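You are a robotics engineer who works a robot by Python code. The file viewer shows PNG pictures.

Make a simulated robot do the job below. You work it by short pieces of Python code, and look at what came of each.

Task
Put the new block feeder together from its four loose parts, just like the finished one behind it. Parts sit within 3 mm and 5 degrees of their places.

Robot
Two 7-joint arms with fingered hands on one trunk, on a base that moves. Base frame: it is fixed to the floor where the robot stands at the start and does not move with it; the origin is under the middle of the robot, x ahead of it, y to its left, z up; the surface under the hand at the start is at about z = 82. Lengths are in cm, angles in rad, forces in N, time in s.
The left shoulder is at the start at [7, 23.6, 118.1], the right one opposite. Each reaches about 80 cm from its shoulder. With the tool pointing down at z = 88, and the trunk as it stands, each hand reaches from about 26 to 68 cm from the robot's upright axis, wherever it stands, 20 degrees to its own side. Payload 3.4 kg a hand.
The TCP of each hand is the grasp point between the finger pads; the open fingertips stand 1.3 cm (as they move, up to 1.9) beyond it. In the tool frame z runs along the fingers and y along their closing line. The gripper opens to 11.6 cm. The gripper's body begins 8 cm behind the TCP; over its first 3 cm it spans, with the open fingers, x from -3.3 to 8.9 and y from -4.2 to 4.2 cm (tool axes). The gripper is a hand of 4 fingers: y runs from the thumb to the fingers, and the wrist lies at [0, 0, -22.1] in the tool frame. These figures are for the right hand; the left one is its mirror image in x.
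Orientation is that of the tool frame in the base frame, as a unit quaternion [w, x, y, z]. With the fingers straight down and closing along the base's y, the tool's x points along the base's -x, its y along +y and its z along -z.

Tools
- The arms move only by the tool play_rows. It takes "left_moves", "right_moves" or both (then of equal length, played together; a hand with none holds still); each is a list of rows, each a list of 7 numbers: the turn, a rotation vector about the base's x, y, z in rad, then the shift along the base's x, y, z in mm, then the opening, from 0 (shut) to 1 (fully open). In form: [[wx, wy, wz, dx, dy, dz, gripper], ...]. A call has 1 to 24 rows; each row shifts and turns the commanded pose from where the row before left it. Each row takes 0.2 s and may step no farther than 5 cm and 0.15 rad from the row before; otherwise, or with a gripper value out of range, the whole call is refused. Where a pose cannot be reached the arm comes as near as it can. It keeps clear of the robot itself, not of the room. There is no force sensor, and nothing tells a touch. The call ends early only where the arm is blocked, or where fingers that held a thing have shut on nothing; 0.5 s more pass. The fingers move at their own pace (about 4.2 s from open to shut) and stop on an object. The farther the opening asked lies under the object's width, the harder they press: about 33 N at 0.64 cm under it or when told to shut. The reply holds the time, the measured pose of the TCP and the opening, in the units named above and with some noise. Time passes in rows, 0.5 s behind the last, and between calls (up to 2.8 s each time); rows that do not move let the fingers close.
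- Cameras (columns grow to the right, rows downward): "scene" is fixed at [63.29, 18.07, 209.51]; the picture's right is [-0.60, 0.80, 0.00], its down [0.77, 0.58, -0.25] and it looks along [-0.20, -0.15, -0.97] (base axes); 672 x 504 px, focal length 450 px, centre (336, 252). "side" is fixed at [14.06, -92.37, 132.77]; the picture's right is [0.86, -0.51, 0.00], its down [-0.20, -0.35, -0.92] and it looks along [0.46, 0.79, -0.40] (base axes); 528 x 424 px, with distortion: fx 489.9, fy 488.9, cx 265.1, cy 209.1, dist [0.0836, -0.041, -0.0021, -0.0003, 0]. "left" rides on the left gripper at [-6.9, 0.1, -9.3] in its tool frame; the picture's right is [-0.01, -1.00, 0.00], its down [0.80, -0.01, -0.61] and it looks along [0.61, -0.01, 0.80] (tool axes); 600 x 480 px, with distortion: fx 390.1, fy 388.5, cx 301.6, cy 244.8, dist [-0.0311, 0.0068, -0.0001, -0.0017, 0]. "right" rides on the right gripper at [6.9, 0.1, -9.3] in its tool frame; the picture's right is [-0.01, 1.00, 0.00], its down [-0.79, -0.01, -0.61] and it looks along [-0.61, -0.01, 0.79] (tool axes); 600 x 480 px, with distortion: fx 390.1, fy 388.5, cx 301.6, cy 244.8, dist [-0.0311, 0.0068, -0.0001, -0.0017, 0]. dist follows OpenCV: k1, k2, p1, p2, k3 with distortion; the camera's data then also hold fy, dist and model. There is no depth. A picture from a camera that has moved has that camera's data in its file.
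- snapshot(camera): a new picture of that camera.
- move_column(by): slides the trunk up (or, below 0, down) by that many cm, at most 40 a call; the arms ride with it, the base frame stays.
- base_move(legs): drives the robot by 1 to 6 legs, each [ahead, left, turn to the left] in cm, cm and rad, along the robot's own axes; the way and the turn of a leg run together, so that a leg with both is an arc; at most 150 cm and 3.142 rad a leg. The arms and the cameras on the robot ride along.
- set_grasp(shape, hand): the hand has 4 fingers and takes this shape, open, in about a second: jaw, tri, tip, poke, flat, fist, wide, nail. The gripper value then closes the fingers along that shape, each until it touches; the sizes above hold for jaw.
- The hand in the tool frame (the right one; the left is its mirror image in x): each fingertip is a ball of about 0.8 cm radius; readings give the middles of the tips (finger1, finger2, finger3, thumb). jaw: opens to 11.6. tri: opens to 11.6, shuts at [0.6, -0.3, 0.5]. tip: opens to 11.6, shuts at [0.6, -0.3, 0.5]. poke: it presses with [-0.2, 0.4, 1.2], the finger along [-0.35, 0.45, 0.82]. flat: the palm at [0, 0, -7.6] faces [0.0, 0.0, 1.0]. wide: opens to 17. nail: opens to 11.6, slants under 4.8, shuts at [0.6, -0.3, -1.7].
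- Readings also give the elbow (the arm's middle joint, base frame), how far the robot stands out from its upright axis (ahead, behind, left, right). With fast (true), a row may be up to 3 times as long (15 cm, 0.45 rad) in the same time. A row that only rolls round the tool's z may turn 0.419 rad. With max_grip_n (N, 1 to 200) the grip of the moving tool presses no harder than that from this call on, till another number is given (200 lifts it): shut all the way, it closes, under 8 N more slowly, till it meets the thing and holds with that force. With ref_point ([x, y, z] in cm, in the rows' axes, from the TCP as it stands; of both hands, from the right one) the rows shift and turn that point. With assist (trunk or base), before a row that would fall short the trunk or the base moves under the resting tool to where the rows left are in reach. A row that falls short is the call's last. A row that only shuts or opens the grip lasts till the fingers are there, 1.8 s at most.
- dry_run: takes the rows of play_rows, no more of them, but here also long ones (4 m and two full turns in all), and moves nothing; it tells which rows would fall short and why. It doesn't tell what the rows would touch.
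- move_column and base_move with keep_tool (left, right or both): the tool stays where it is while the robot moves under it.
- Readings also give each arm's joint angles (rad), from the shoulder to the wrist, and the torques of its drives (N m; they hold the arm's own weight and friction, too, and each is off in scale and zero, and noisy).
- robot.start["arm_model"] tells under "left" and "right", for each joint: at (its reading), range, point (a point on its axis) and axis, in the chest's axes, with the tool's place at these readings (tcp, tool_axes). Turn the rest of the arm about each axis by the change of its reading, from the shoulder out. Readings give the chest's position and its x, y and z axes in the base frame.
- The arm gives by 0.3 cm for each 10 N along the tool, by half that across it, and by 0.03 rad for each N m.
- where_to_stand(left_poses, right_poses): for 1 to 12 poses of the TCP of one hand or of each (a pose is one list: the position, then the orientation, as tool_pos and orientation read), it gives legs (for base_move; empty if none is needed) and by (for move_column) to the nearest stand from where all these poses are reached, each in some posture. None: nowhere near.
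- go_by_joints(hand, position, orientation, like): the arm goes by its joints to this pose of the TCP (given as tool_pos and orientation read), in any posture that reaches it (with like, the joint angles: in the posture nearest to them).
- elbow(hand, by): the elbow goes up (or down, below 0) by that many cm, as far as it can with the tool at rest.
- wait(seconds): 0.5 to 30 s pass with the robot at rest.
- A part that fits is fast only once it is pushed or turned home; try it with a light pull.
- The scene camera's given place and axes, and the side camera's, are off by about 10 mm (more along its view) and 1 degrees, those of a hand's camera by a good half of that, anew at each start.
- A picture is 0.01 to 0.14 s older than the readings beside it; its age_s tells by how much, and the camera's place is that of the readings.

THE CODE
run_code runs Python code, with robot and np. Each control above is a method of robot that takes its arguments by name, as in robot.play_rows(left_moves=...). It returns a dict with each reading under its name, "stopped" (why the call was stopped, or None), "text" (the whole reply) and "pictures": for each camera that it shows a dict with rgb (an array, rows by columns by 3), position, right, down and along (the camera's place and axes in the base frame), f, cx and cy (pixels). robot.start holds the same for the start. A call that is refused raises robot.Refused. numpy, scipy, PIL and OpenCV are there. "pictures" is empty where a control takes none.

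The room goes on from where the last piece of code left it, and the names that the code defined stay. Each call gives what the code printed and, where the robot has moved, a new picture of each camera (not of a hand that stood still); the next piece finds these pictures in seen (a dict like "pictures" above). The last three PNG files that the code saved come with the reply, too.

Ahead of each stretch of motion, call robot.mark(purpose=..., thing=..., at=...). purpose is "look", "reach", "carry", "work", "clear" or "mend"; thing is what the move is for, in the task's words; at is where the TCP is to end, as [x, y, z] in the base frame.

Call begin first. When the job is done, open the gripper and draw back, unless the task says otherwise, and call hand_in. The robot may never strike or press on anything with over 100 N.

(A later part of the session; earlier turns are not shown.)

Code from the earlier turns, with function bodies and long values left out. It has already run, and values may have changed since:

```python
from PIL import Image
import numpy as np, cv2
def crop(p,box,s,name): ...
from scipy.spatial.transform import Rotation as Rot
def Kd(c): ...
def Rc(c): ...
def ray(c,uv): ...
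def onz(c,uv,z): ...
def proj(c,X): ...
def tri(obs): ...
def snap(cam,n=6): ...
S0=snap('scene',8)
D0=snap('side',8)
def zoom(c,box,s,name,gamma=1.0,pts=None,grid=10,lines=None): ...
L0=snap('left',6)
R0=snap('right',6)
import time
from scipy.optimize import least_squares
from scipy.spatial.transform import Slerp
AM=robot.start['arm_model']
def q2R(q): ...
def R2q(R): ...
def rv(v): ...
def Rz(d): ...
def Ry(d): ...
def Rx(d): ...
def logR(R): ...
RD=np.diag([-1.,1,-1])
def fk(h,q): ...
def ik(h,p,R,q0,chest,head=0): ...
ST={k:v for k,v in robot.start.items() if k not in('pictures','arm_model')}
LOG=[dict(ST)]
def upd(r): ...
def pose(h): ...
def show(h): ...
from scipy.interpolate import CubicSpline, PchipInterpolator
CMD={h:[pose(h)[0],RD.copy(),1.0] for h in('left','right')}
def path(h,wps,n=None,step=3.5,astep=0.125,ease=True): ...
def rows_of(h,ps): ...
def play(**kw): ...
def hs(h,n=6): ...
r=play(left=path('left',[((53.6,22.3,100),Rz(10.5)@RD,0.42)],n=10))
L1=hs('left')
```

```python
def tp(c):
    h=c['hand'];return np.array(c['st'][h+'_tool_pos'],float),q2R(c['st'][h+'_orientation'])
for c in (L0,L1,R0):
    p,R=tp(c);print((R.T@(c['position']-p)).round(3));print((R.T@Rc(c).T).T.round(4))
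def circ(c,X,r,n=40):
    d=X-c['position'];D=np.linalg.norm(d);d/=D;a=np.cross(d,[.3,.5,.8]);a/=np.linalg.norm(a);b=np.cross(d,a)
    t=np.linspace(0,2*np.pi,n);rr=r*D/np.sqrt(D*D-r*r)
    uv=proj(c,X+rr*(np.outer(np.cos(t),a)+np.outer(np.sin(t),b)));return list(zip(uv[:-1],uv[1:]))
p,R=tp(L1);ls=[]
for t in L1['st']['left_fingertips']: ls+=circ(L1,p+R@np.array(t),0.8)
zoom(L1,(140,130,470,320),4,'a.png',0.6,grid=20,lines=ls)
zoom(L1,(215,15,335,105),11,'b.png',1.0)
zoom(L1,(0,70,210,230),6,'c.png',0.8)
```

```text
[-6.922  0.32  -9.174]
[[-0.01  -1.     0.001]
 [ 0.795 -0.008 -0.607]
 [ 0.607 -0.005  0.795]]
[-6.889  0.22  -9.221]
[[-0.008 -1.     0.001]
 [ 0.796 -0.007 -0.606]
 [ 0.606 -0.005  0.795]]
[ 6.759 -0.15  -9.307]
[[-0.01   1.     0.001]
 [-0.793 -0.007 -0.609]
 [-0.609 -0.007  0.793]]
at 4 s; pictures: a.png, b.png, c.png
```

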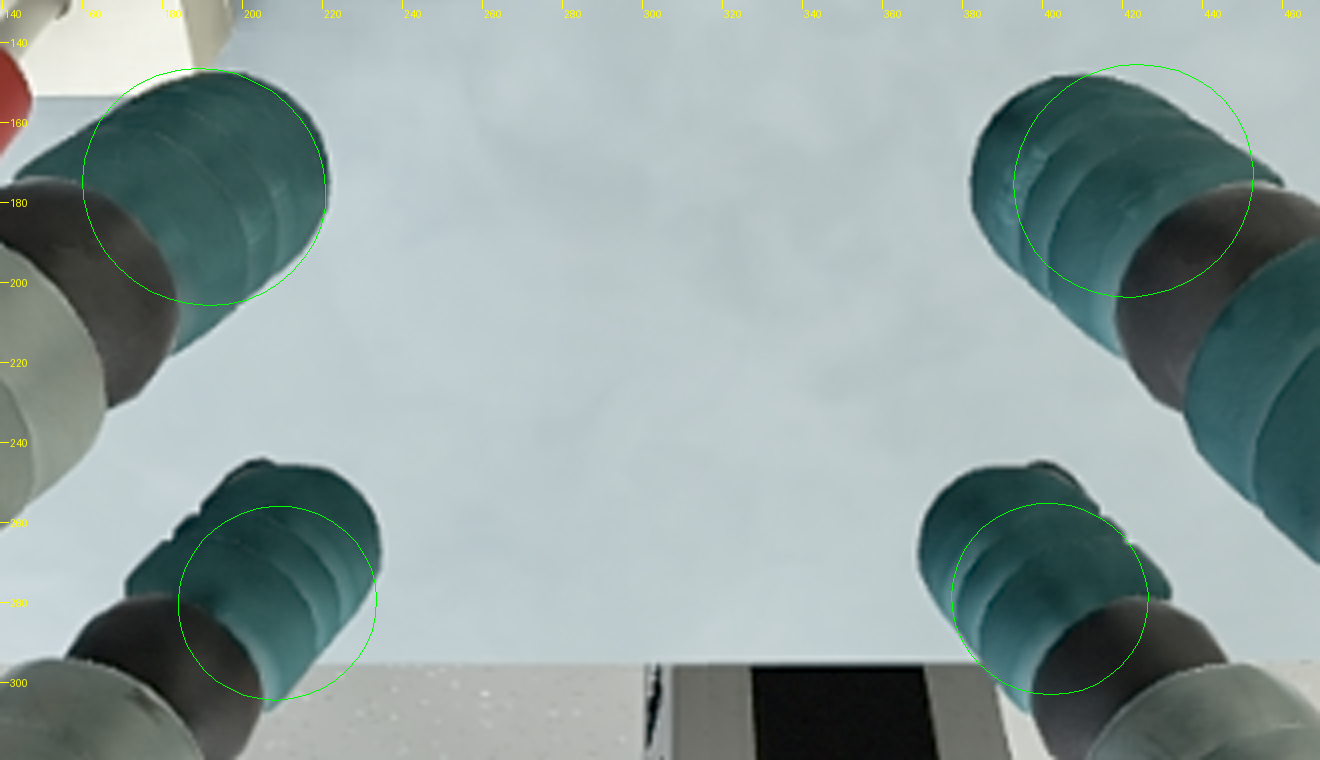

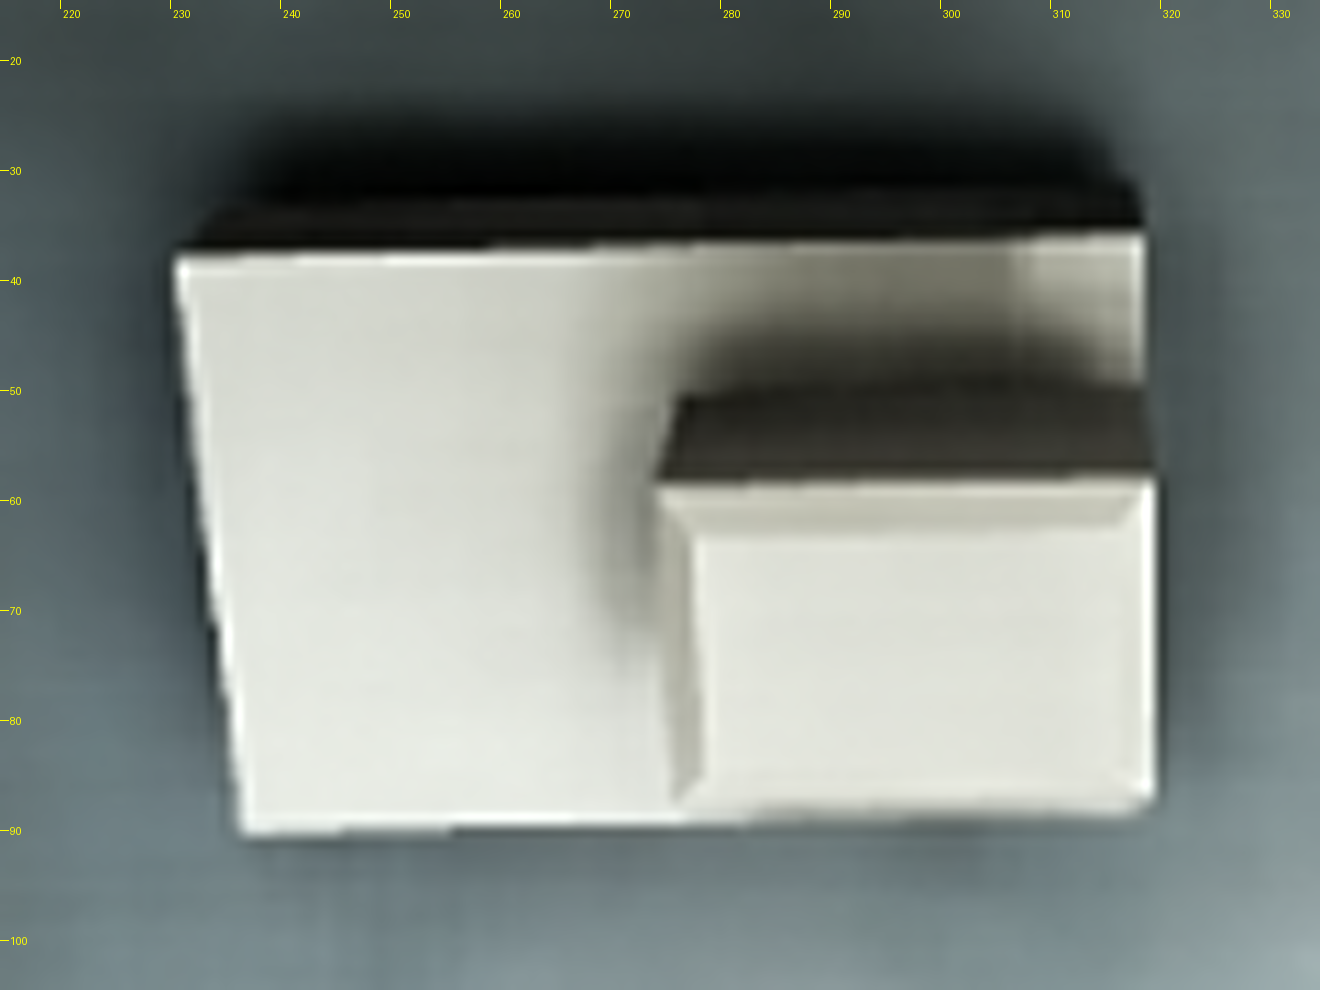

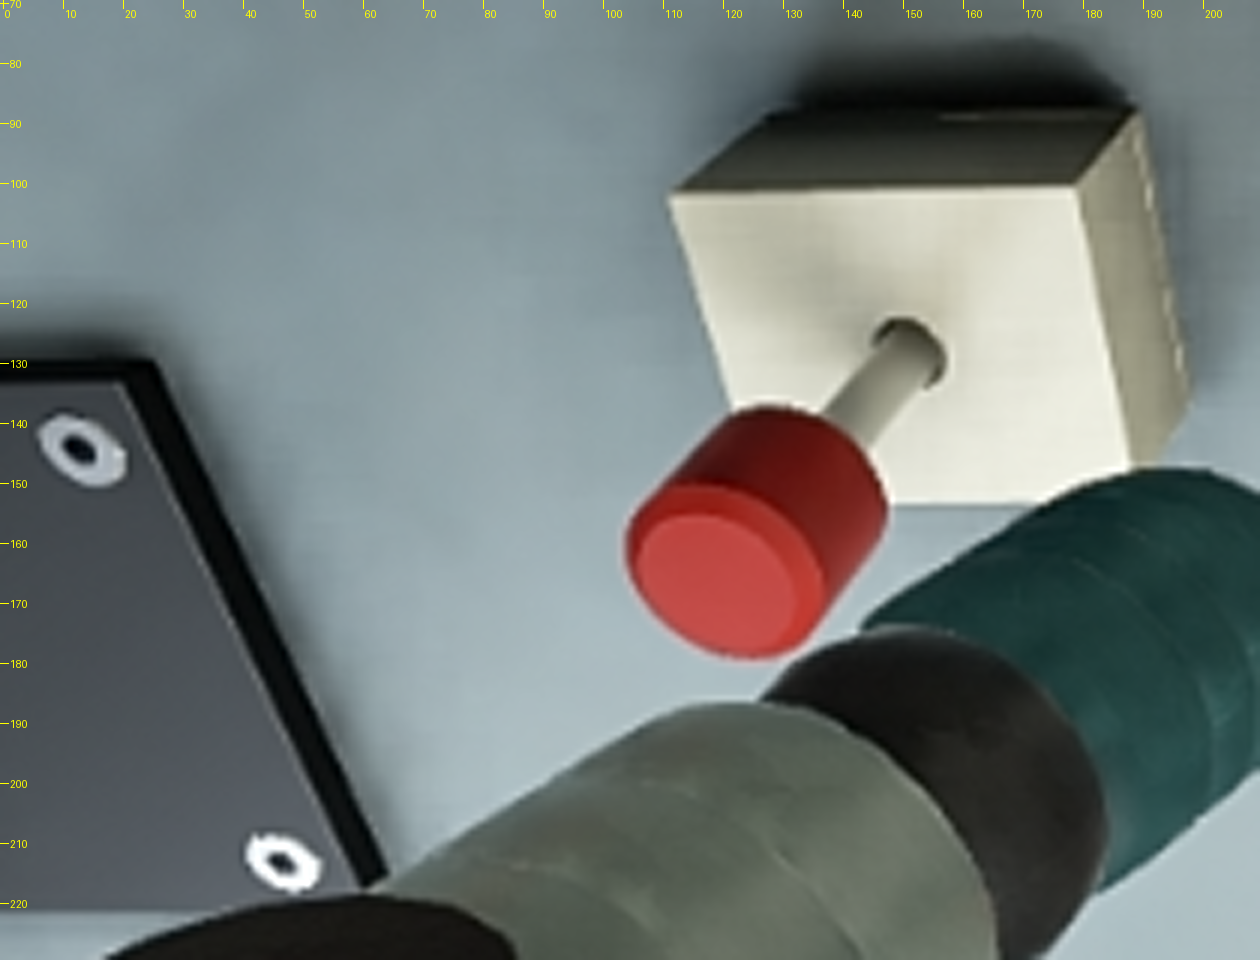

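```python
src=r'''
from scipy.ndimage import map_coordinates, gaussian_filter
PR={};PM={};PS={};CAM={};OBS=[];FR={}
def par(n,v,s):
    v=np.array(v,float);PR[n]=v.copy();PM[n]=v.copy();PS[n]=np.broadcast_to(np.array(s,float),v.shape).copy()
def T4(p,R):
    T=np.eye(4);T[:3,:3]=R;T[:3,3]=p;return T
def rod(v):
    return cv2.Rodrigues(np.asarray(v,float))[0]
def T6(v): return T4(v[:3],rod(np.radians(v[3:6])))
def to6(T): return np.r_[T[:3,3],np.degrees(logR(T[:3,:3]))]
def Tp(v,z): return T4([v[0],v[1],z],rod([0,0,np.radians(v[2])]))
inv=np.linalg.inv
def addcam(n,c,cal,sig=(.04,.12)):
    u,_,vt=np.linalg.svd(Rc(c).T);c['T0']=T4(c['position'],u@vt);c['cal']=cal;c['name']=n;CAM[n]=c
    if cal in('left','right'): par('n_'+n,np.zeros(6),[sig[0]]*3+[sig[1]]*3)
class Track(dict):
    def __init__(s,d): dict.__init__(s,d);s.used=set()
    def __getitem__(s,k):
        v=dict.__getitem__(s,k);s.used.add(k);return v
def camT(n,P=None):
    P=PR if P is None else P
    c=CAM[n];T=c['T0']@T6(P['cal_'+c['cal']])
    if 'n_'+n in P: T=T@T6(P['n_'+n])
    if c.get('stand'): 
        o=T4(c['stand_o'],np.eye(3));T=o@T6(P[c['stand']])@inv(o)@T
    return T
def cam(n,P=None):
    c=CAM[n];T=camT(n,P);d={k:c[k] for k in('f','fy','cx','cy','dist','f32','rgb') if k in c}
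    d.update(position=T[:3,3],right=T[:3,0],down=T[:3,1],along=T[:3,2]);return d
def _o(M):
    u,_,vt=np.linalg.svd(np.array(M).T);return u@vt
HE={'left':T4([-6.9,.1,-9.3],_o([[-.009,-1,.001],[.7955,-.0075,-.6065],[.6065,-.005,.795]])),
    'right':T4([6.9,.1,-9.3],_o([[-.01,1,.001],[-.793,-.007,-.609],[-.609,-.007,.793]]))}
def toolT(n,P=None):
    P=PR if P is None else P
    h=CAM[n]['cal'];return camT(n,P)@inv(HE[h]@T6(P['cal_'+h]))
FR['W']=lambda P,n:np.eye(4)
FR['T']=lambda P,n:toolT(n,P)
_cc={}
def loc(e,P):
    if e not in _cc:_cc[e]=compile(e,'e','eval')
    return np.array(eval(_cc[e],{'np':np},P),float)
def W(fr,e,n=None,P=None):
    P=PR if P is None else P
    T=FR[fr](P,n);return T[:3,:3]@loc(e,P)+T[:3,3]
def nrm(n,uv):
    K,d=Kd(CAM[n]);x=cv2.undistortPoints(np.array(uv,float).reshape(-1,1,2),K,d).reshape(-1,2);return np.c_[x,np.ones(len(x))]
def _add(o):
    OBS[:]=[x for x in OBS if (x['k'],x['n'],x['fr'],x['e'])!=(o['k'],o['n'],o['fr'],o['e'])];o['x']=nrm(o['n'],o['uv']);OBS.append(o)
def pt(n,fr,e,uv,s=.6): _add(dict(k='p',n=n,fr=fr,e=(e,),uv=np.array([uv],float),s=s))
def ln(n,fr,e1,e2,uvs,s=.5): _add(dict(k='l',n=n,fr=fr,e=(e1,e2),uv=np.array(uvs,float),s=s))
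def sph(n,fr,e,r,uvs,s=1.5): _add(dict(k='s',n=n,fr=fr,e=(e,r),uv=np.array(uvs,float),s=s))
def cyl(n,fr,e1,e2,r,uvs,s=.5): _add(dict(k='c',n=n,fr=fr,e=(e1,e2,r),uv=np.array(uvs,float),s=s))
def cir(n,fr,e,ax,r,uvs,s=.8): _add(dict(k='o',n=n,fr=fr,e=(e,ax,r),uv=np.array(uvs,float),s=s))
def res1(o,P,cache):
    if o['k']=='f': return np.atleast_1d(o['fn'](P))
    n=o['n'];key=(n,o['fr'])
    if key not in cache: cache[key]=inv(camT(n,P))@FR[o['fr']](P,n)
    T=cache[key];f=CAM[n]['f'];x=o['x'];R=T[:3,:3];A=R@loc(o['e'][0],P)+T[:3,3]
    if o['k']=='p': return (A[:2]/A[2]-x[0,:2])*f
    if o['k']=='l':
        B=R@loc(o['e'][1],P)+T[:3,3];l=np.array([A[1]*B[2]-A[2]*B[1],A[2]*B[0]-A[0]*B[2],A[0]*B[1]-A[1]*B[0]]);return x@l/np.hypot(l[0],l[1])*f
    d=x/np.linalg.norm(x,axis=1,keepdims=True)
    if o['k']=='s':
        D=np.linalg.norm(A);return (np.arccos(np.clip(d@A/D,-1,1))-np.arcsin(loc(o['e'][1],P)/D))*f
    if o['k']=='c':
        B=R@loc(o['e'][1],P)+T[:3,3];m=np.cross(d,B-A);m/=np.linalg.norm(m,axis=1,keepdims=True)
        return (abs(m@A)-loc(o['e'][2],P))/np.linalg.norm((A+B)/2)*f
    if o['k']=='o':
        N=R@loc(o['e'][1],P);r=loc(o['e'][2],P);M=(N@A)*np.eye(3)-np.outer(A,N);Q=M.T@M-r*r*np.outer(N,N)
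        g=x@Q;return (g*x).sum(1)/(2*np.hypot(g[:,0],g[:,1]))*f
def solve(iters=12,free=None,verbose=True,thr=2.5):
    global COV,IDX
    dep={}
    for i,o in enumerate(OBS):
        P=Track(PR);res1(o,P,{})
        for k in P.used: dep.setdefault(k,[]).append(i)
    names=[k for k in PR if k in dep and(free is None or k in free)];IDX={};j=0
    for k in names: IDX[k]=np.arange(j,j+PR[k].size);j+=PR[k].size
    N=j;cat=lambda D:np.concatenate([np.ravel(D[k]) for k in names]);m=cat(PM);sg=cat(PS)
    def put(x):
        for k in names: PR[k]=x[IDX[k]].reshape(PM[k].shape).copy()
    def allr():
        c={};return [res1(o,PR,c)/o['s'] for o in OBS]
    def cost(rs,x):
        r=np.concatenate(rs);return (2*4*(np.sqrt(1+r*r/4)-1)).sum()+(((x-m)/sg)**2).sum()
    x=cat(PR);rs=allr();c0=cost(rs,x);off=np.r_[0,np.cumsum([len(r) for r in rs])]
    for it in range(iters):
        J=np.zeros((off[-1],N))
        for k in names:
            v0=PR[k]
            for a,jj in enumerate(IDX[k]):
                v=v0.copy();v.flat[a]+=1e-4;PR[k]=v;c={}
                for i in dep[k]: J[off[i]:off[i+1],jj]=(res1(OBS[i],PR,c)/OBS[i]['s']-rs[i])/1e-4
            PR[k]=v0
        r=np.concatenate(rs);w=1/np.sqrt(1+r*r/4);H=J.T@(J*w[:,None])+np.diag(1/sg**2);dx=-np.linalg.solve(H,J.T@(w*r)+(x-m)/sg**2)
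        for al in(1,.5,.2,.05,0):
            put(x+al*dx);rs=allr();c1=cost(rs,x+al*dx)
            if c1<=c0: break
        x=x+al*dx;done=c0-c1<.01;c0=c1
        if done: break
    COV=inv(H)
    if verbose:
        print('cost %.1f n %d it %d'%(c0,off[-1],it))
        for o,r in zip(OBS,rs):
            if abs(r).max()>thr: print('  big',o['n'],o['fr'],o['e'],(r*o['s']).round(1)[:8])
def pp(*ns):
    for n in ns:
        for k in n.split(): print(k,PR[k].round(3),'+-',np.sqrt(np.diag(COV)[IDX[k]]).round(3) if k in IDX else None)
def sd(fn):
    P=Track(PR);y0=np.array(fn(P));J=np.zeros((y0.size,len(COV)))
    for k in P.used:
        if k not in IDX: continue
        for a,jj in enumerate(IDX[k]):
            Q=dict(PR);v=PR[k].copy();v.flat[a]+=1e-4;Q[k]=v;J[:,jj]=(np.array(fn(Q))-y0).ravel()/1e-4
    return y0,np.sqrt(np.diag(J@COV@J.T))
def edgept(n,p,nv,w=3):
    c=CAM[n]
    if 'g' not in c: c['g']=[gaussian_filter(c['f32'][...,k],.5) for k in range(3)]
    t=np.arange(-w-1,w+1.01,.25);tv=np.array([-nv[1],nv[0]]);pr=0
    for a in(-1,0,1):
        q=p+a*tv+t[:,None]*nv;pr=pr+np.array([map_coordinates(g,[q[:,1],q[:,0]],order=1,mode='nearest') for g in c['g']])/3
    g=np.linalg.norm(pr[:,4:]-pr[:,:-4],axis=0);tt=t[2:-2];g=np.convolve(g,[.11,.24,.3,.24,.11],'same');i=2+np.argmax(g[2:-2])
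    dd=g[i-1]-2*g[i]+g[i+1];o=.5*(g[i-1]-g[i+1])/dd if dd<0 else 0
    return p+(tt[i]+np.clip(o,-1,1)*.25)*nv,g[i]
def refine(n,a,b,w=3):
    a=np.array(a,float);b=np.array(b,float);L=np.linalg.norm(b-a);tv=(b-a)/L;nv=np.array([-tv[1],tv[0]])
    s=np.linspace(0,L,max(5,min(40,int(L/1.5))));E=[edgept(n,a+x*tv,nv,w) for x in s];o=np.array([(e[0]-a)@nv for e in E]);wt=1/(1+((o-np.median(o))/1.)**2)
    for i in range(6):
        k=np.polyfit(s,o,1,w=np.sqrt(wt));e=o-np.polyval(k,s);wt=1/(1+(e/.3)**2)
    return np.array([a+np.polyval(k,0)*nv,b+np.polyval(k,L)*nv]),np.median(abs(e)),np.median([x[1] for x in E])
def el(n,fr,e1,e2,a,b,w=2.5,s=.5):
    uv,e,g=refine(n,a,b,w)
    if e>.35: print('  rough edge',n,e1,e2,round(e,2),round(g,1))
    ln(n,fr,e1,e2,uv,s)
def ea(n,fr,e1,e2,t0=.1,t1=.9,w=2.5,s=.5):
    A=W(fr,e1,n);B=W(fr,e2,n);uv=proj(cam(n),[A+(B-A)*t0,A+(B-A)*t1]);el(n,fr,e1,e2,uv[0],uv[1],w,s)
def arc(n,c0,r,a0,a1,k=7,w=5):
    out=[]
    for a in np.radians(np.linspace(a0,a1,k)):
        nv=np.array([np.cos(a),-np.sin(a)]);out.append(edgept(n,np.array(c0)+r*nv,nv,w)[0])
    return np.array(out)
def box(x0,x1,y0,y1,z0,z1):
    E=[]
    for y in(y0,y1):
        for z in(z0,z1):E.append((f'{x0},{y},{z}',f'{x1},{y},{z}'))
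    for x in(x0,x1):
        for z in(z0,z1):E.append((f'{x},{y0},{z}',f'{x},{y1},{z}'))
        for y in(y0,y1):E.append((f'{x},{y},{z0}',f'{x},{y},{z1}'))
    return E
def ring(c,ax,r,k=20):
    t=np.linspace(0,2*np.pi,k+1);P=[]
    for a in t:
        v=[round(float(np.cos(a)),3),round(float(np.sin(a)),3)];v.insert(ax,0);P.append(f'np.array([{c}])+({r})*np.array({v})')
    return list(zip(P[:-1],P[1:]))
def view(n,bx,s,name,mods=(),gamma=.7,obs=True,grid=None):
    c=cam(n);ls=[]
    for fr,E in mods:
        for a,b in E:
            A=W(fr,a,n);B=W(fr,b,n);X=A+(B-A)*np.linspace(0,1,5)[:,None];Y=(X-c['position'])@Rc(c).T
            ok=(Y[:,2]>1)&(np.hypot(Y[:,0],Y[:,1])<1.5*Y[:,2]);uv=proj(c,X);ls+=[(uv[i],uv[i+1]) for i in range(4) if ok[i] and ok[i+1]]
    ps=[u for o in OBS if o['n']==n and o['k']!='f' for u in o['uv']] if obs else None
    zoom(c,bx,s,name,gamma,pts=ps,lines=ls,grid=grid or(10 if s>=5 else 20 if s>=3 else 50))
'''
open('ba.py','w').write(src);exec(src)
for k in('scene','side'): par('cal_'+k,np.zeros(6),[1,1,2,1,1,1])
for k in('left','right'): par('cal_'+k,np.zeros(6),[.6,.6,1,.6,.6,.6])
addcam('S0',S0,'scene');addcam('D0',D0,'side');addcam('L0',L0,'left');addcam('L1',L1,'left');addcam('R0',R0,'right')
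par('zt',82,.6)
par('F',[41,48.5,10.5],[3,3,3]);FR['F']=lambda P,n:Tp(P['F'],P['zt'])
par('G',[65,46,10.5],[3,3,3]);FR['G']=lambda P,n:Tp(P['G'],P['zt'])
par('P0',[54,21,190.5],[3,3,10]);FR['P0']=lambda P,n:Tp(P['P0'],P['zt'])
par('K',[49,31,10.5],[3,3,10]);FR['K']=lambda P,n:Tp(P['K'],P['zt'])
for k,v,s in [('sx',3.1,.3),('sy0',-7.6,1),('sy1',18,1),('hp',.6,.2),('hs',.1,.05),('px',3.9,.3),('py0',-8.4,1),('py1',18.8,1),('bw',2.1,.2),('bl',11.3,.5),('bh',7.7,.5),('cw',1.65,.2),('fh',6.2,.5),
 ('pl',5.2,.4),('pw',1.6,.2),('ph',1.6,.3),('tl',2.4,.3),('tw',.8,.2),('th',3.8,.4),('kx',2,.3),('ky',2.25,.3),('kh',3,.4),('nh',8.3,.5),('rt',.8,.04),('tz',0,.08)]: par(k,v,s)
SA,SB,SC,SD='-sx,sy0,hp+hs','sx,sy0,hp+hs','-sx,sy1,hp+hs','sx,sy1,hp+hs'
for e,uv in zip((SA,SB,SC,SD),[(448.8,338.5),(439.9,359.0),(536.2,381.8),(528.1,403.3)]): pt('S0','F',e,uv,.3)
for e,uv in zip((SA,SB,SC,SD),[(390.2,406.3),(380.2,428.5),(479.5,453.0),(470.5,475.7)]): pt('S0','G',e,uv,.3)
for e,uv in zip((SA,SB,SC),[(99.7,190.0),(120.3,185.0),(63.5,167.3)]): pt('D0','F',e,uv)
for e,uv in zip((SA,SB),[(185.8,178.0),(203.0,174.1)]): pt('D0','G',e,uv)
pt('L0','F',SA,(112.0,115.0),.4);pt('L0','F',SB,(77.8,45.7),.4);pt('L1','F',SA,(46.3,213.0),.4);pt('L1','F',SB,(12.8,144.5),.4)
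pt('L0','F','px,py0,hp',(82,32.5));pt('L0','F','px,py0,0',(86,31));pt('L0','F','-px,py0,hp',(124.7,120.8));pt('L1','F','px,py0,hp',(19.5,132.8));pt('L1','F','px,py0,0',(25,129.3))
pt('L0','F','bw,0,hp',(11,75.3),1);pt('L0','F','-bw,0,hp',(37.5,119.5),1)
for e,a,b in [('-(bw+cw)/2,0,bh',(479,354.2),(89,158.3)),('(bw+cw)/2,0,bh',(474,367.5),(102.7,155.6)),('(bw+cw)/2,bl,bh',(514.3,387.4),(86,147.5)),('-(bw+cw)/2,bl,bh',(519.6,373.7),(74,150))]:
    if ',bl,' in e: pt('S0','F',e,a);pt('D0','F',e,b,1)
pt('S0','K','-kx,-ky,kh',(395,335.7));pt('S0','K','-kx,ky,kh',(409.7,343.6));pt('S0','K','kx,-ky,kh',(389,348));pt('S0','K','kx,ky,kh',(404.2,355.7))
pt('D0','K','-kx,-ky,kh',(144.8,190.8));pt('D0','K','-kx,ky,kh',(136.2,187));pt('D0','K','kx,-ky,kh',(156.5,188.2));pt('D0','K','-kx,-ky,0',(145.7,201))
pt('L0','K','-kx,ky,kh',(174.3,23.3));pt('L0','K','-kx,-ky,kh',(227.3,10.7))
pt('L1','K','kx,ky,kh',(110.5,101.3));pt('L1','K','kx,-ky,kh',(178.7,100.2));pt('L1','K','kx,-ky,0',(189,86.5));pt('L1','K','-kx,-ky,0',(198,137),1);el('L1','K','-kx,ky,kh','-kx,-ky,kh',(150,153.5),(168,153.3))
pt('L1','K','0,0,nh',(119.3,166.7));pt('S0','K','0,0,nh',(402.3,345.1));pt('D0','K','0,0,nh',(144.2,167.8))
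for e,uv in [('-pw,-pl,ph',(230.3,37.6)),('-pw,0,ph',(318.7,35.6)),('pw,-pl,ph',(236.3,90.7)),('-tw,-tl,th-.2',(274,58.4)),('-tw,0,th-.2',(319.7,57.6)),('-tw,-tl,ph',(276,50.3)),('-tw+.2,-tl+.2,th',(277.4,63.4)),('tw-.2,-tl+.2,th',(278.4,85.3))]: pt('L1','P0',e,uv)
for e,uv in [('pw,0,ph',(358.9,333.8)),('pw,-pl,ph',(377,342.8)),('-pw,-pl,ph',(372.2,354)),('0,-tl/2,th',(361,341.2))]: pt('S0','P0',e,uv)
for e,uv in [('pw,0,ph',(175.3,201.6)),('pw,-pl,ph',(164.3,195.7)),('-pw,0,ph',(185.3,198.6)),('0,-tl/2,th',(177,190.2)),('pw,0,0',(175.6,207))]: pt('D0','P0',e,uv,.8)
def tipobs(n,i,uv,s=1.5):
    h=CAM[n]['cal'];t=CAM[n]['st'][h+'_fingertips'][i];k='tp_%s_%d'%(n,i);par(k,t,.04)
    sph(n,'T',k+'+np.array([0,0,1])*tz','rt',uv,s)
tipobs('L1',0,arc('L1',(194,175),28,-30,110));tipobs('L1',3,arc('L1',(410,175),28,70,210))
tipobs('L1',1,arc('L1',(213,267),22,-25,85));tipobs('L1',2,arc('L1',(391,267),22,95,205))
tipobs('L0',0,arc('L0',(81,177),30,-15,110));tipobs('L0',3,arc('L0',(523,179),30,70,195))
tipobs('L0',1,arc('L0',(118,268),23,-10,100));tipobs('L0',2,arc('L0',(486,270),23,80,190))
t=time.time();solve();print(time.time()-t)
pp('cal_left cal_scene cal_side zt F G P0 K rt tz pl pw ph tl tw th kx ky kh nh sx sy0 sy1 hp bw bl bh')
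print(sd(lambda P:W('P0','0,-tl/2,th',None,P)))
print(sd(lambda P:(inv(toolT('L1',P))@np.r_[W('P0','0,-tl/2,th',None,P),1])[:3]))
view('L1',(0,0,600,330),2,'a.png');view('L0',(0,0,600,330),2,'b.png')
```

```text
cost 38.8 n 182 it 3
0.1434481143951416
cal_left [ 0.078  0.109 -0.922 -0.542 -0.354  0.041] +- [0.07  0.078 0.086 0.248 0.27  0.154]
cal_scene [ 0.561  0.817  0.035 -0.976  0.594 -0.835] +- [0.769 0.767 0.884 0.37  0.366 0.251]
cal_side [ 0.338  0.318 -0.197  0.482 -0.169 -0.297] +- [0.624 0.684 1.122 0.297 0.284 0.275]
zt 81.972 +- [0.248]
F [40.613 49.471 11.277] +- [0.184 0.237 0.275]
G [65.037 47.17  11.19 ] +- [0.156 0.216 0.306]
P0 [ 54.994  21.604 191.787] +- [0.099 0.081 0.41 ]
K [49.276 31.791 11.199] +- [0.119 0.096 0.426]
rt 0.777 +- [0.016]
tz 0.002 +- [0.079]
pl 5.392 +- [0.058]
pw 1.595 +- [0.025]
ph 1.626 +- [0.127]
tl 2.631 +- [0.037]
tw 0.82 +- [0.019]
th 4.015 +- [0.143]
kx 1.817 +- [0.019]
ky 2.188 +- [0.025]
kh 2.922 +- [0.08]
nh 8.531 +- [0.112]
sx 3.093 +- [0.026]
sy0 -7.35 +- [0.097]
sy1 18.556 +- [0.184]
hp 0.666 +- [0.062]
bw 2.08 +- [0.054]
bl 11.013 +- [0.192]
bh 7.894 +- [0.24]
(array([54.726, 22.892, 85.987]), array([0.099, 0.074, 0.251]))
(array([-1.388,  0.378, 13.861]), array([0.095, 0.053, 0.245]))
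at 4 s; pictures: a.png, b.png
```

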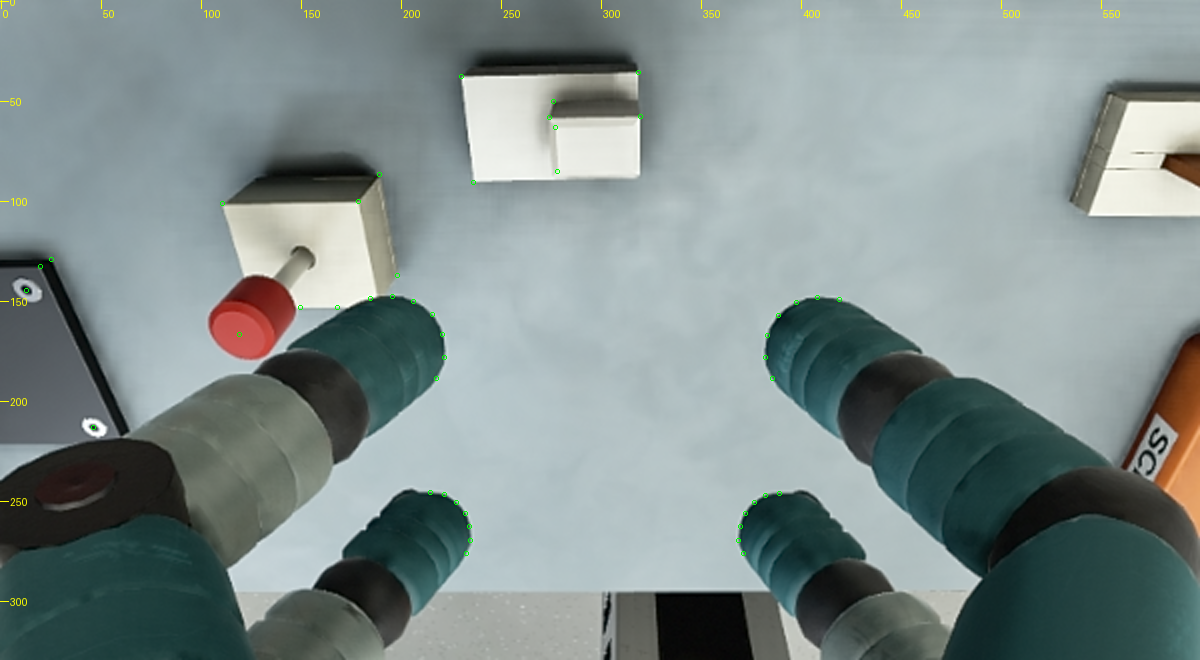

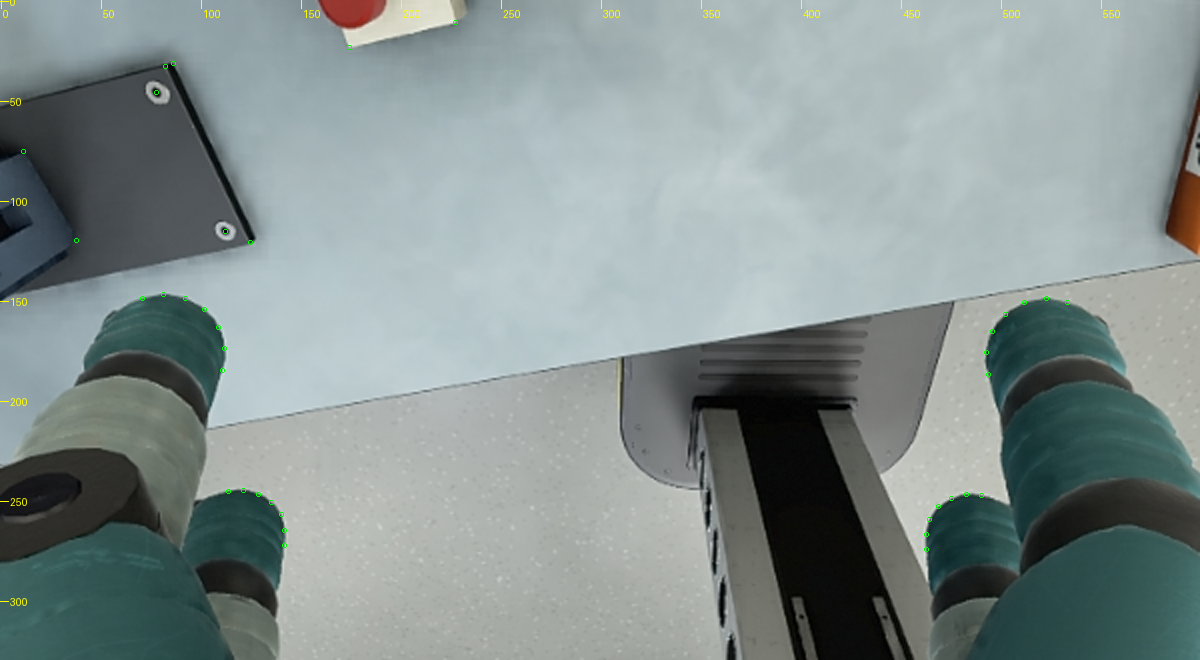

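```python
def hs(h,n=6):
    c=snap(h,n);c['st']=dict(ST);c['hand']=h;c['cmd']=[CMD[h][0].copy(),CMD[h][1].copy(),CMD[h][2]];return c
L1['cmd']=[CMD['left'][0].copy(),CMD['left'][1].copy(),.42]
def tocmd(n,T,g=None):
    """command that brings the true tool pose to T, by the offset seen in picture n"""
    T0=toolT(n);c=CAM[n]['cmd']
    return (c[0]+T[:3,3]-T0[:3,3], c[1]@T0[:3,:3].T@T[:3,:3], g)
def up(T,d): 
    T=T.copy();T[:3,3]+=np.array([0,0,d]) if np.isscalar(d) else np.array(d);return T
def graspP():
    R=Rz(PR['P0'][2]-180)@RD
    return T4(W('P0','0,-tl/2,2.9')-R@np.array([-1.9,0,.47]),R)
Tg=graspP();print(Tg)
r=play(left=path('left',[tocmd('L1',up(Tg,3.2),.38)],n=6))
addcam('L2',hs('left'),'left')
MP=box('-pw','pw','-pl',0,0,'ph')+box('-tw','tw','-tl',0,'ph','th-.2')
view('L2',(150,50,450,230),4,'a.png',[('P0',MP)],gamma=1)
```

```text
[[-0.979 -0.204  0.    52.866]
 [-0.204  0.979  0.    22.504]
 [ 0.     0.    -1.    85.342]
 [ 0.     0.     0.     1.   ]]
t 6.1 left [52.72, 22.52, 88.7] [0.0, -0.102, 0.995, -0.002] grip 4.36 
 tips [[-1.81, 3.09, 0.53], [1.94, 2.93, 0.5], [1.91, -2.94, 0.58], [-1.84, -3.05, 0.47]] 
 q [1.347, 0.775, -1.477, 1.511, -1.726, 1.492, -0.63] 
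 tau [11.99, 0.94, 6.18, 0.85, -0.11, -0.09, 0.0] elbow [27.98, 40.76, 113.52] chest [0.39, -0.03, 118.22] base [-0.3, -0.01, -0.004]
 err pos [-0.24 -0.04  0.01] rot deg [-0.14  0.3  -0.19]
>> left joints allow a turn about the tool's z of: [2.269, -3.665]
at 6 s; pictures: scene, left, side, a.png
```

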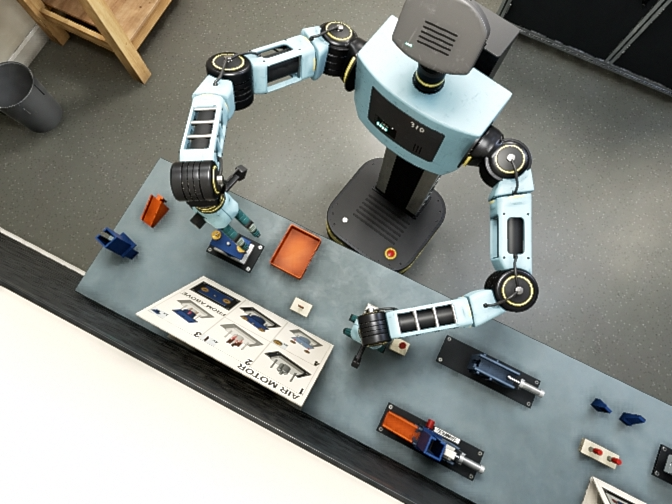

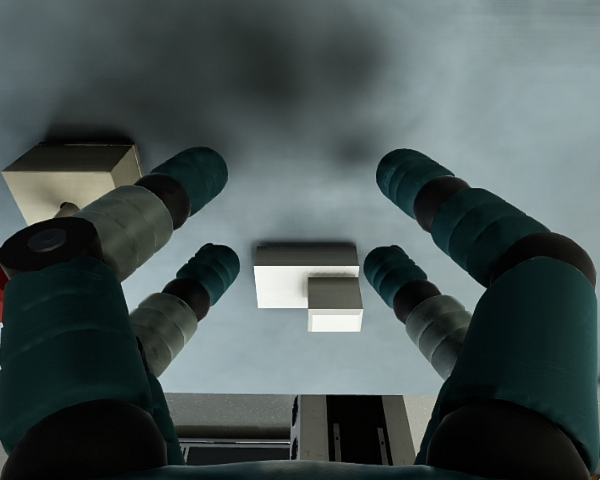

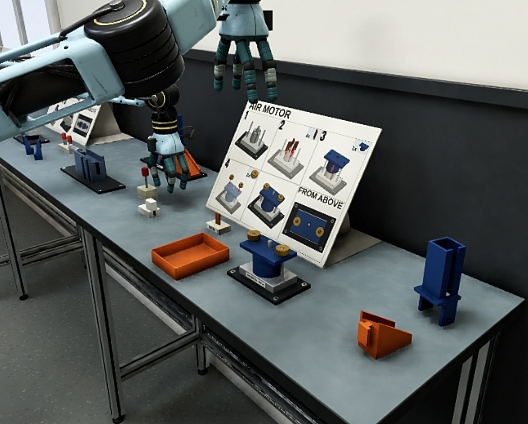

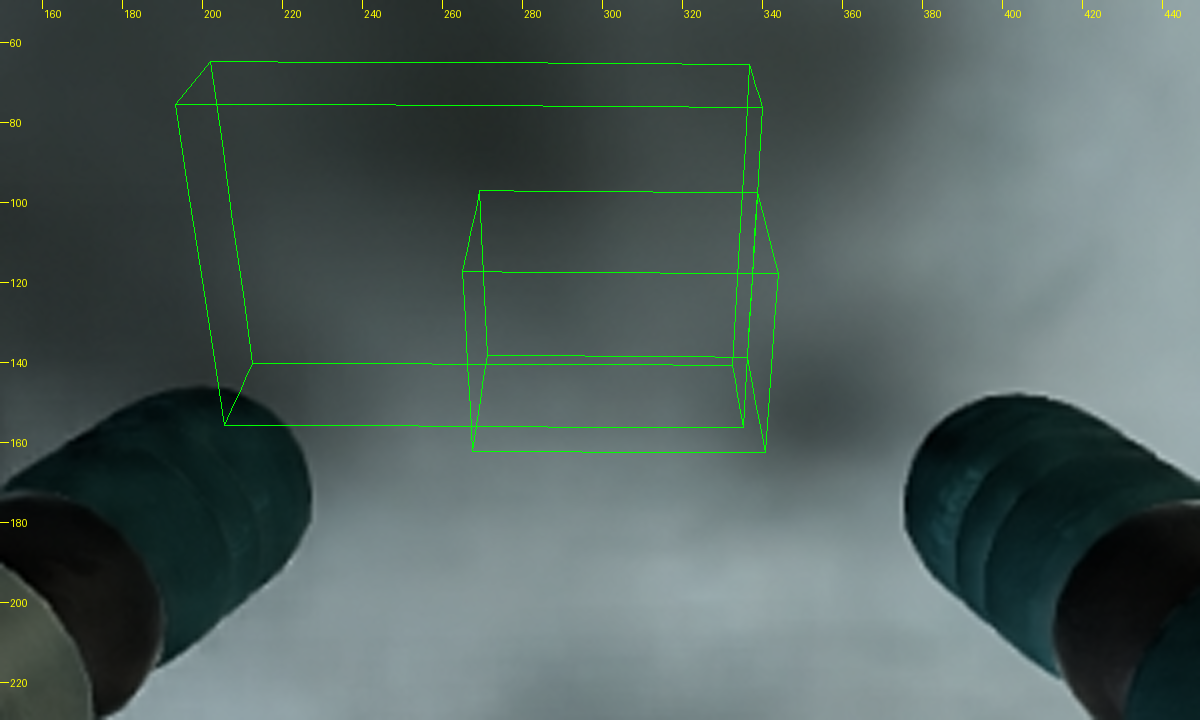

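```python
addcam('S2',snap('scene',6),'scene');addcam('D2',snap('side',6),'side')
d1=np.clip(abs(CAM['S2']['f32']-S0['f32'])*4,0,255).astype(np.uint8);d2=np.clip(abs(CAM['D2']['f32']-D0['f32'])*4,0,255).astype(np.uint8)
o=np.zeros((504,1200,3),np.uint8);o[:,:672]=d1;o[:424,672:]=d2;Image.fromarray(o).save('a.png')
view('L2',(240,230,375,345),9,'b.png',gamma=1)
view('D2',(125,150,195,225),14,'c.png',gamma=.9)
```

```text
at 6 s; pictures: a.png, b.png, c.png
```

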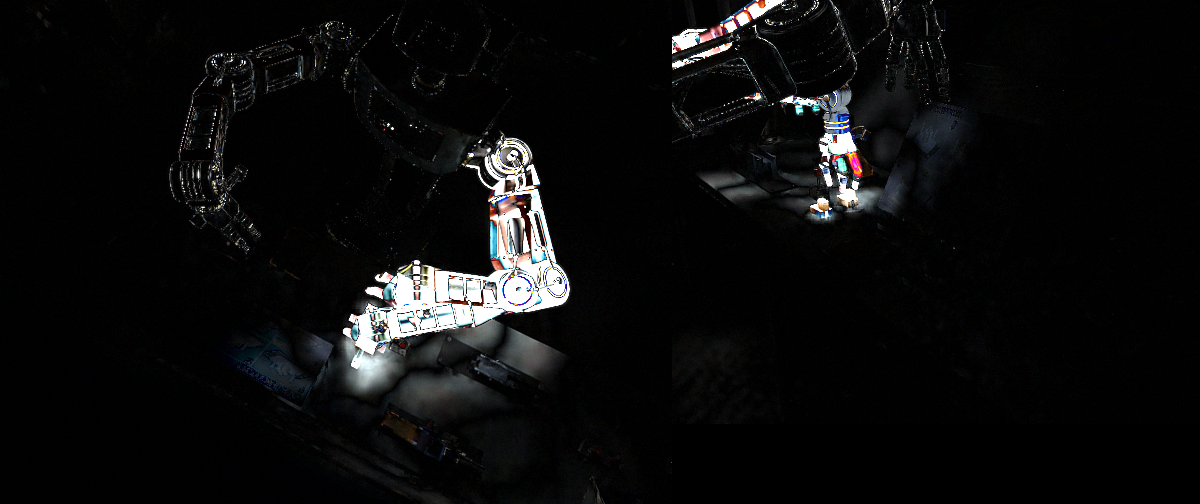

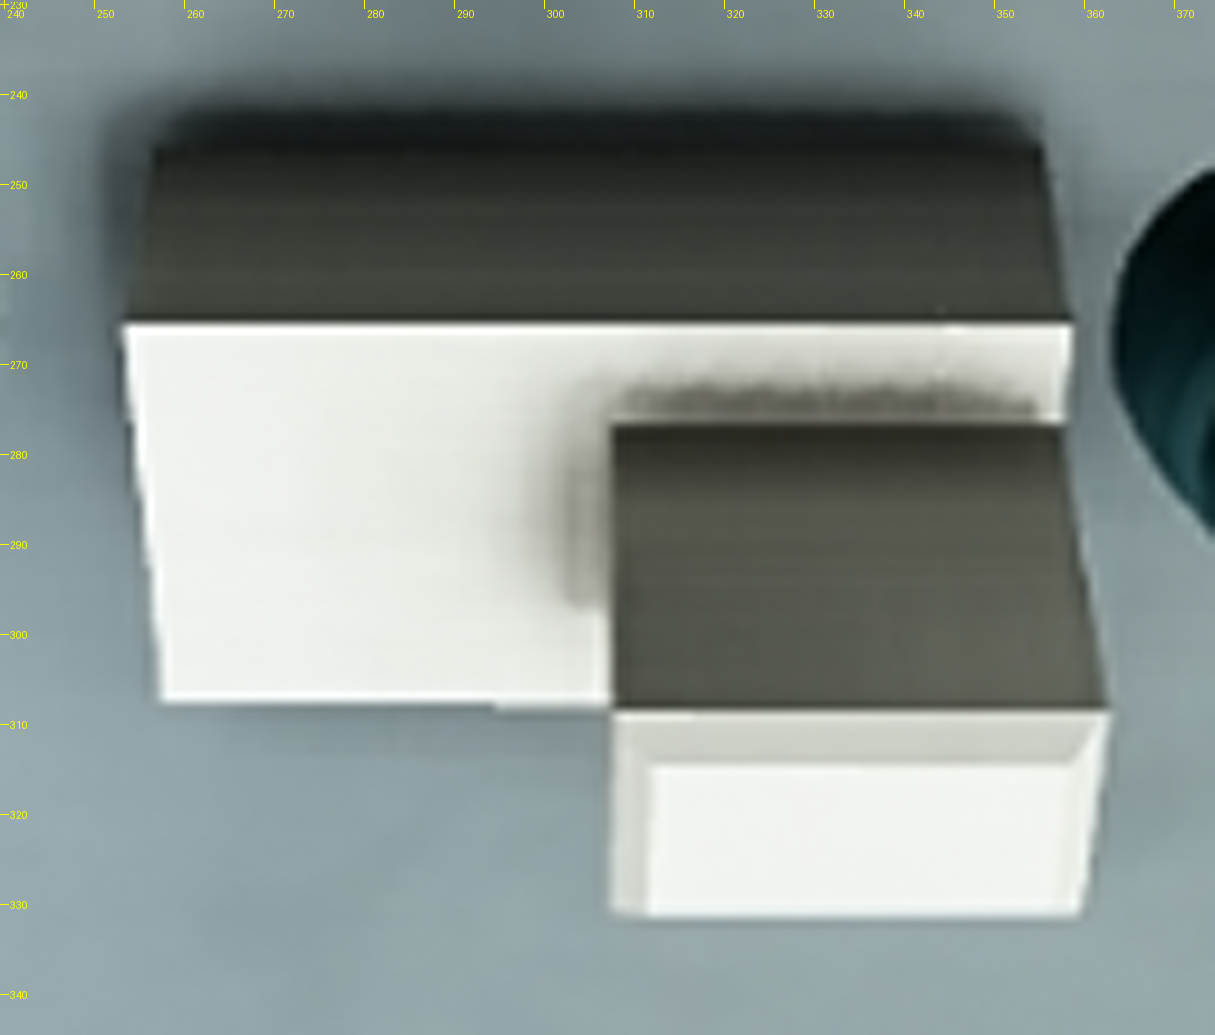

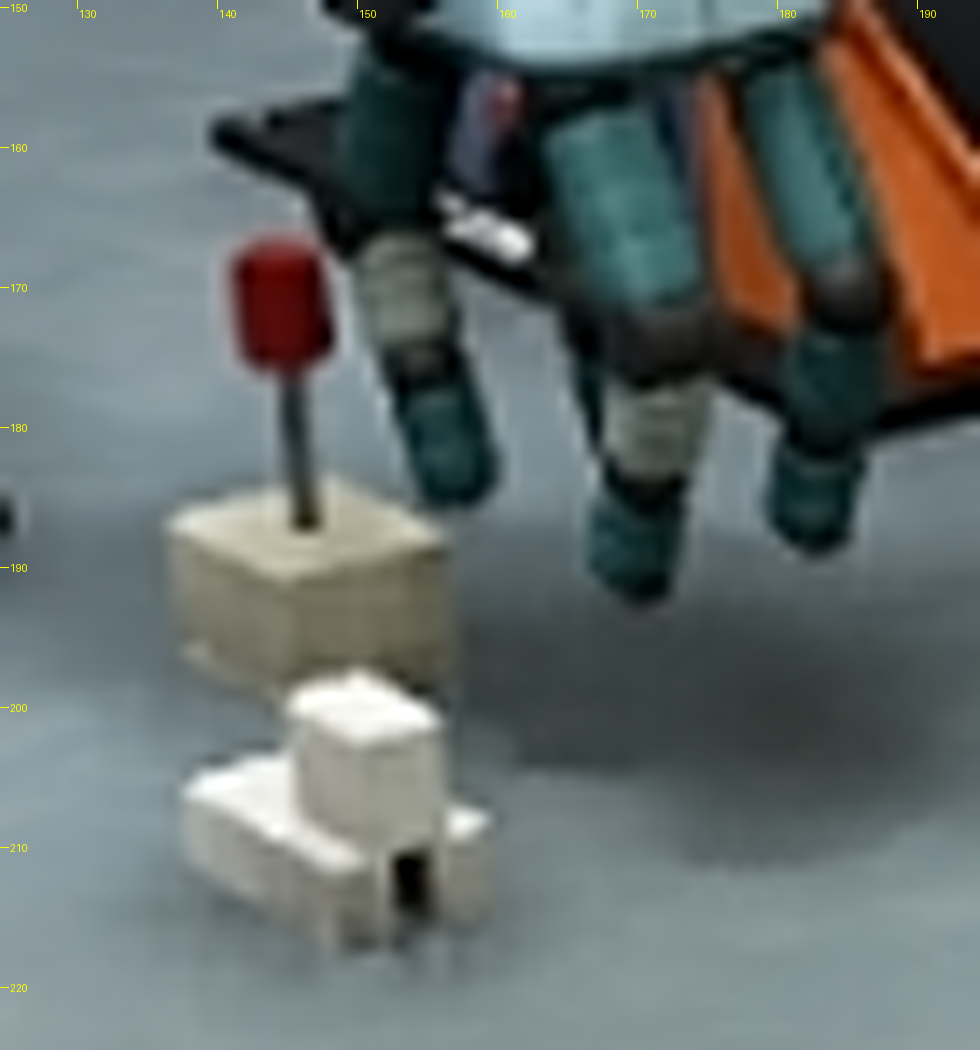

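```python
par('P1',[46,18,191.5],[3,3,10]);FR['P1']=lambda P,n:Tp(P['P1'],P['zt']);par('pc',.15,.2)
for e,uv in [('-pw,-pl,ph',(253,265.3)),('-pw,0,ph',(359,265.3)),('pw,-pl,ph',(257.3,307.6)),('-tw,-tl,th-.2',(307.5,308.4)),('-tw,0,th-.2',(363,308.4)),('-tw,-tl,ph',(307.4,276.6)),('-tw+.2,-tl+.2,th',(311.5,314.4)),('tw-.2,-tl+.2,th',(311.5,331.3)),('-pw,-pl,pc',(256.5,246)),('-pw,0,pc',(355.6,246))]: pt('L2','P1',e,uv,.5)
for e,uv in [('pw,0,ph',(148.7,211.7)),('pw,-pl,ph',(137.5,205.7)),('-pw,0,ph',(159.5,208.5)),('0,-tl/2,th',(150.3,199.8))]: pt('D2','P1',e,uv,.8)
tipobs('L2',0,arc('L2',(200,174),28,-30,110));tipobs('L2',3,arc('L2',(403,175),28,70,210))
tipobs('L2',1,arc('L2',(218,266),22,-25,85));tipobs('L2',2,arc('L2',(385,267),22,95,205))
solve()
ea('L2','K','kx,ky,kh','kx,-ky,kh',w=4);ea('L2','K','kx,ky,kh','-kx,ky,kh',.1,.55,w=4);ea('L2','K','kx,ky,kh','kx,ky,0',w=4);ea('L2','K','kx,-ky,kh','kx,-ky,0',w=4)
solve()
pp('cal_left zt P1 K pl pw ph pc tl tw th kx ky kh n_L1 n_L2')
print(sd(lambda P:(inv(toolT('L2',P))@np.r_[W('P1','0,-tl/2,th',None,P),1])[:3]))
MK=box('-kx','kx','-ky','ky',0,'kh')
view('L2',(0,120,420,350),3,'a.png',[('P1',MP),('K',MK)],gamma=.7)
print(toolT('L2'))
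```

```text
cost 66.1 n 238 it 2
cost 70.2 n 246 it 2
cal_left [ 0.132  0.13  -0.91  -0.482 -0.486 -0.07 ] +- [0.055 0.065 0.081 0.176 0.216 0.137]
zt 81.956 +- [0.171]
P1 [ 46.462  18.243 192.177] +- [0.117 0.078 0.348]
K [49.256 31.82  11.407] +- [0.089 0.075 0.315]
pl 5.36 +- [0.043]
pw 1.572 +- [0.018]
ph 1.754 +- [0.089]
pc 0.158 +- [0.097]
tl 2.617 +- [0.025]
tw 0.811 +- [0.014]
th 4.198 +- [0.088]
kx 1.823 +- [0.017]
ky 2.189 +- [0.021]
kh 2.884 +- [0.076]
n_L1 [-0.031 -0.004  0.     0.004 -0.096 -0.044] +- [0.036 0.036 0.037 0.092 0.087 0.101]
n_L2 [-0.001 -0.001 -0.012  0.022 -0.036 -0.055] +- [0.037 0.037 0.038 0.107 0.102 0.111]
(array([ 7.116, -1.586,  2.395]), array([0.124, 0.033, 0.136]))
[[-0.979 -0.206  0.003 52.815]
 [-0.206  0.979 -0.005 22.551]
 [-0.002 -0.005 -1.    88.555]
 [ 0.     0.     0.     1.   ]]
at 6 s; pictures: a.png
```

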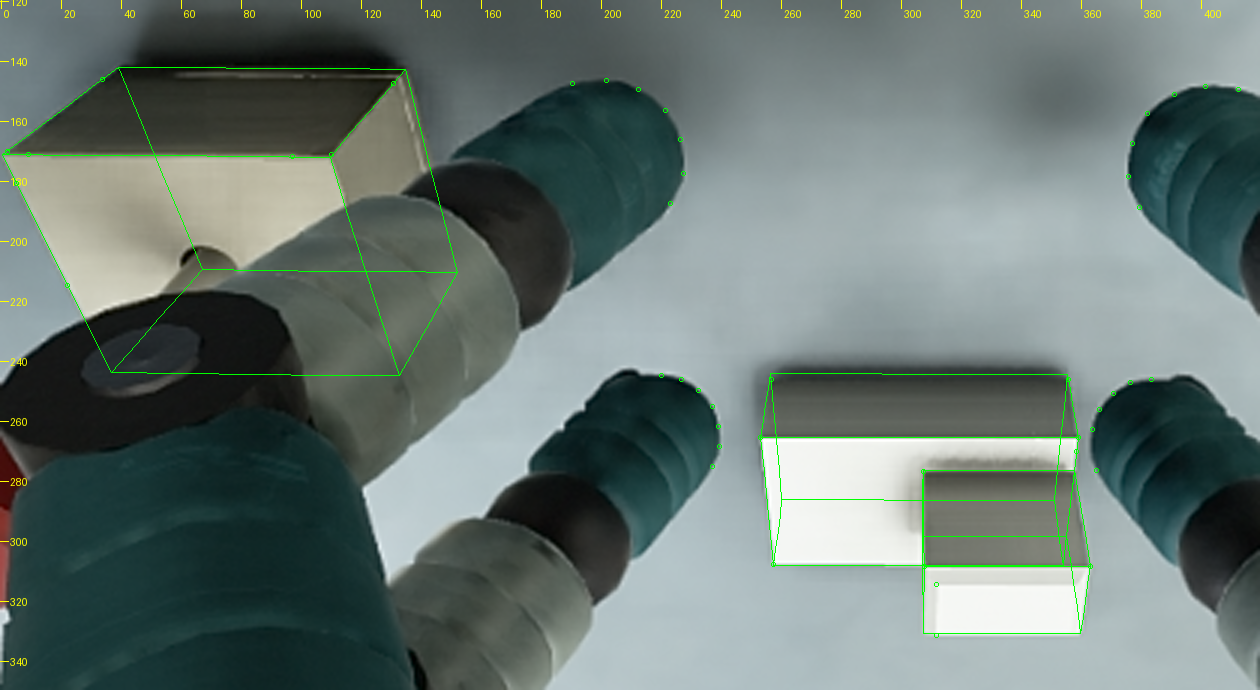

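```python
def graspP():
    R=Rz(PR['P1'][2]-180)@RD
    return T4(W('P1','0,-tl/2,3.05')-R@np.array([-1.87,0,.5]),R)
Tg=graspP();print(Tg)
robot.mark(purpose='reach',thing='white pusher of the block feeder',at=Tg[:3,3].round(1).tolist())
r=play(left=path('left',[tocmd('L2',up(Tg,[1.2,.3,2.6]),.36),tocmd('L2',Tg,.33)],n=8))
addcam('L3',hs('left'),'left')
view('L3',(150,70,450,300),4,'a.png',[('P1',MP)],gamma=.7)
print(inv(toolT('L3'))@Tg)
```

```text
[[-0.978 -0.211  0.    44.358]
 [-0.211  0.978  0.    19.128]
 [ 0.     0.    -1.    85.506]
 [ 0.     0.     0.     1.   ]]
t 8.3 left [44.59, 19.13, 85.76] [0.0, -0.107, 0.994, 0.001] grip 3.81 
 tips [[-1.89, 2.72, 0.49], [1.92, 2.73, 0.59], [1.82, -2.64, 0.5], [-1.92, -2.74, 0.54]] 
 q [1.299, 0.881, -1.559, 1.881, -1.803, 1.435, -0.342] 
 tau [9.83, 0.49, 5.97, 1.17, -0.16, -0.08, -0.01] elbow [25.72, 42.9, 112.85] chest [0.32, 0.05, 117.97] base [-0.3, -0.01, -0.004]
 err pos [ 0.09 -0.    0.12] rot deg [-0.07  0.16  0.09]
>> left joints allow a turn about the tool's z of: [2.618, -3.316]
[[ 1.    -0.005  0.001  0.067]
 [ 0.005  1.     0.     0.038]
 [-0.001 -0.     1.     0.128]
 [ 0.     0.     0.     1.   ]]
at 8 s; pictures: scene, left, side, a.png
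```

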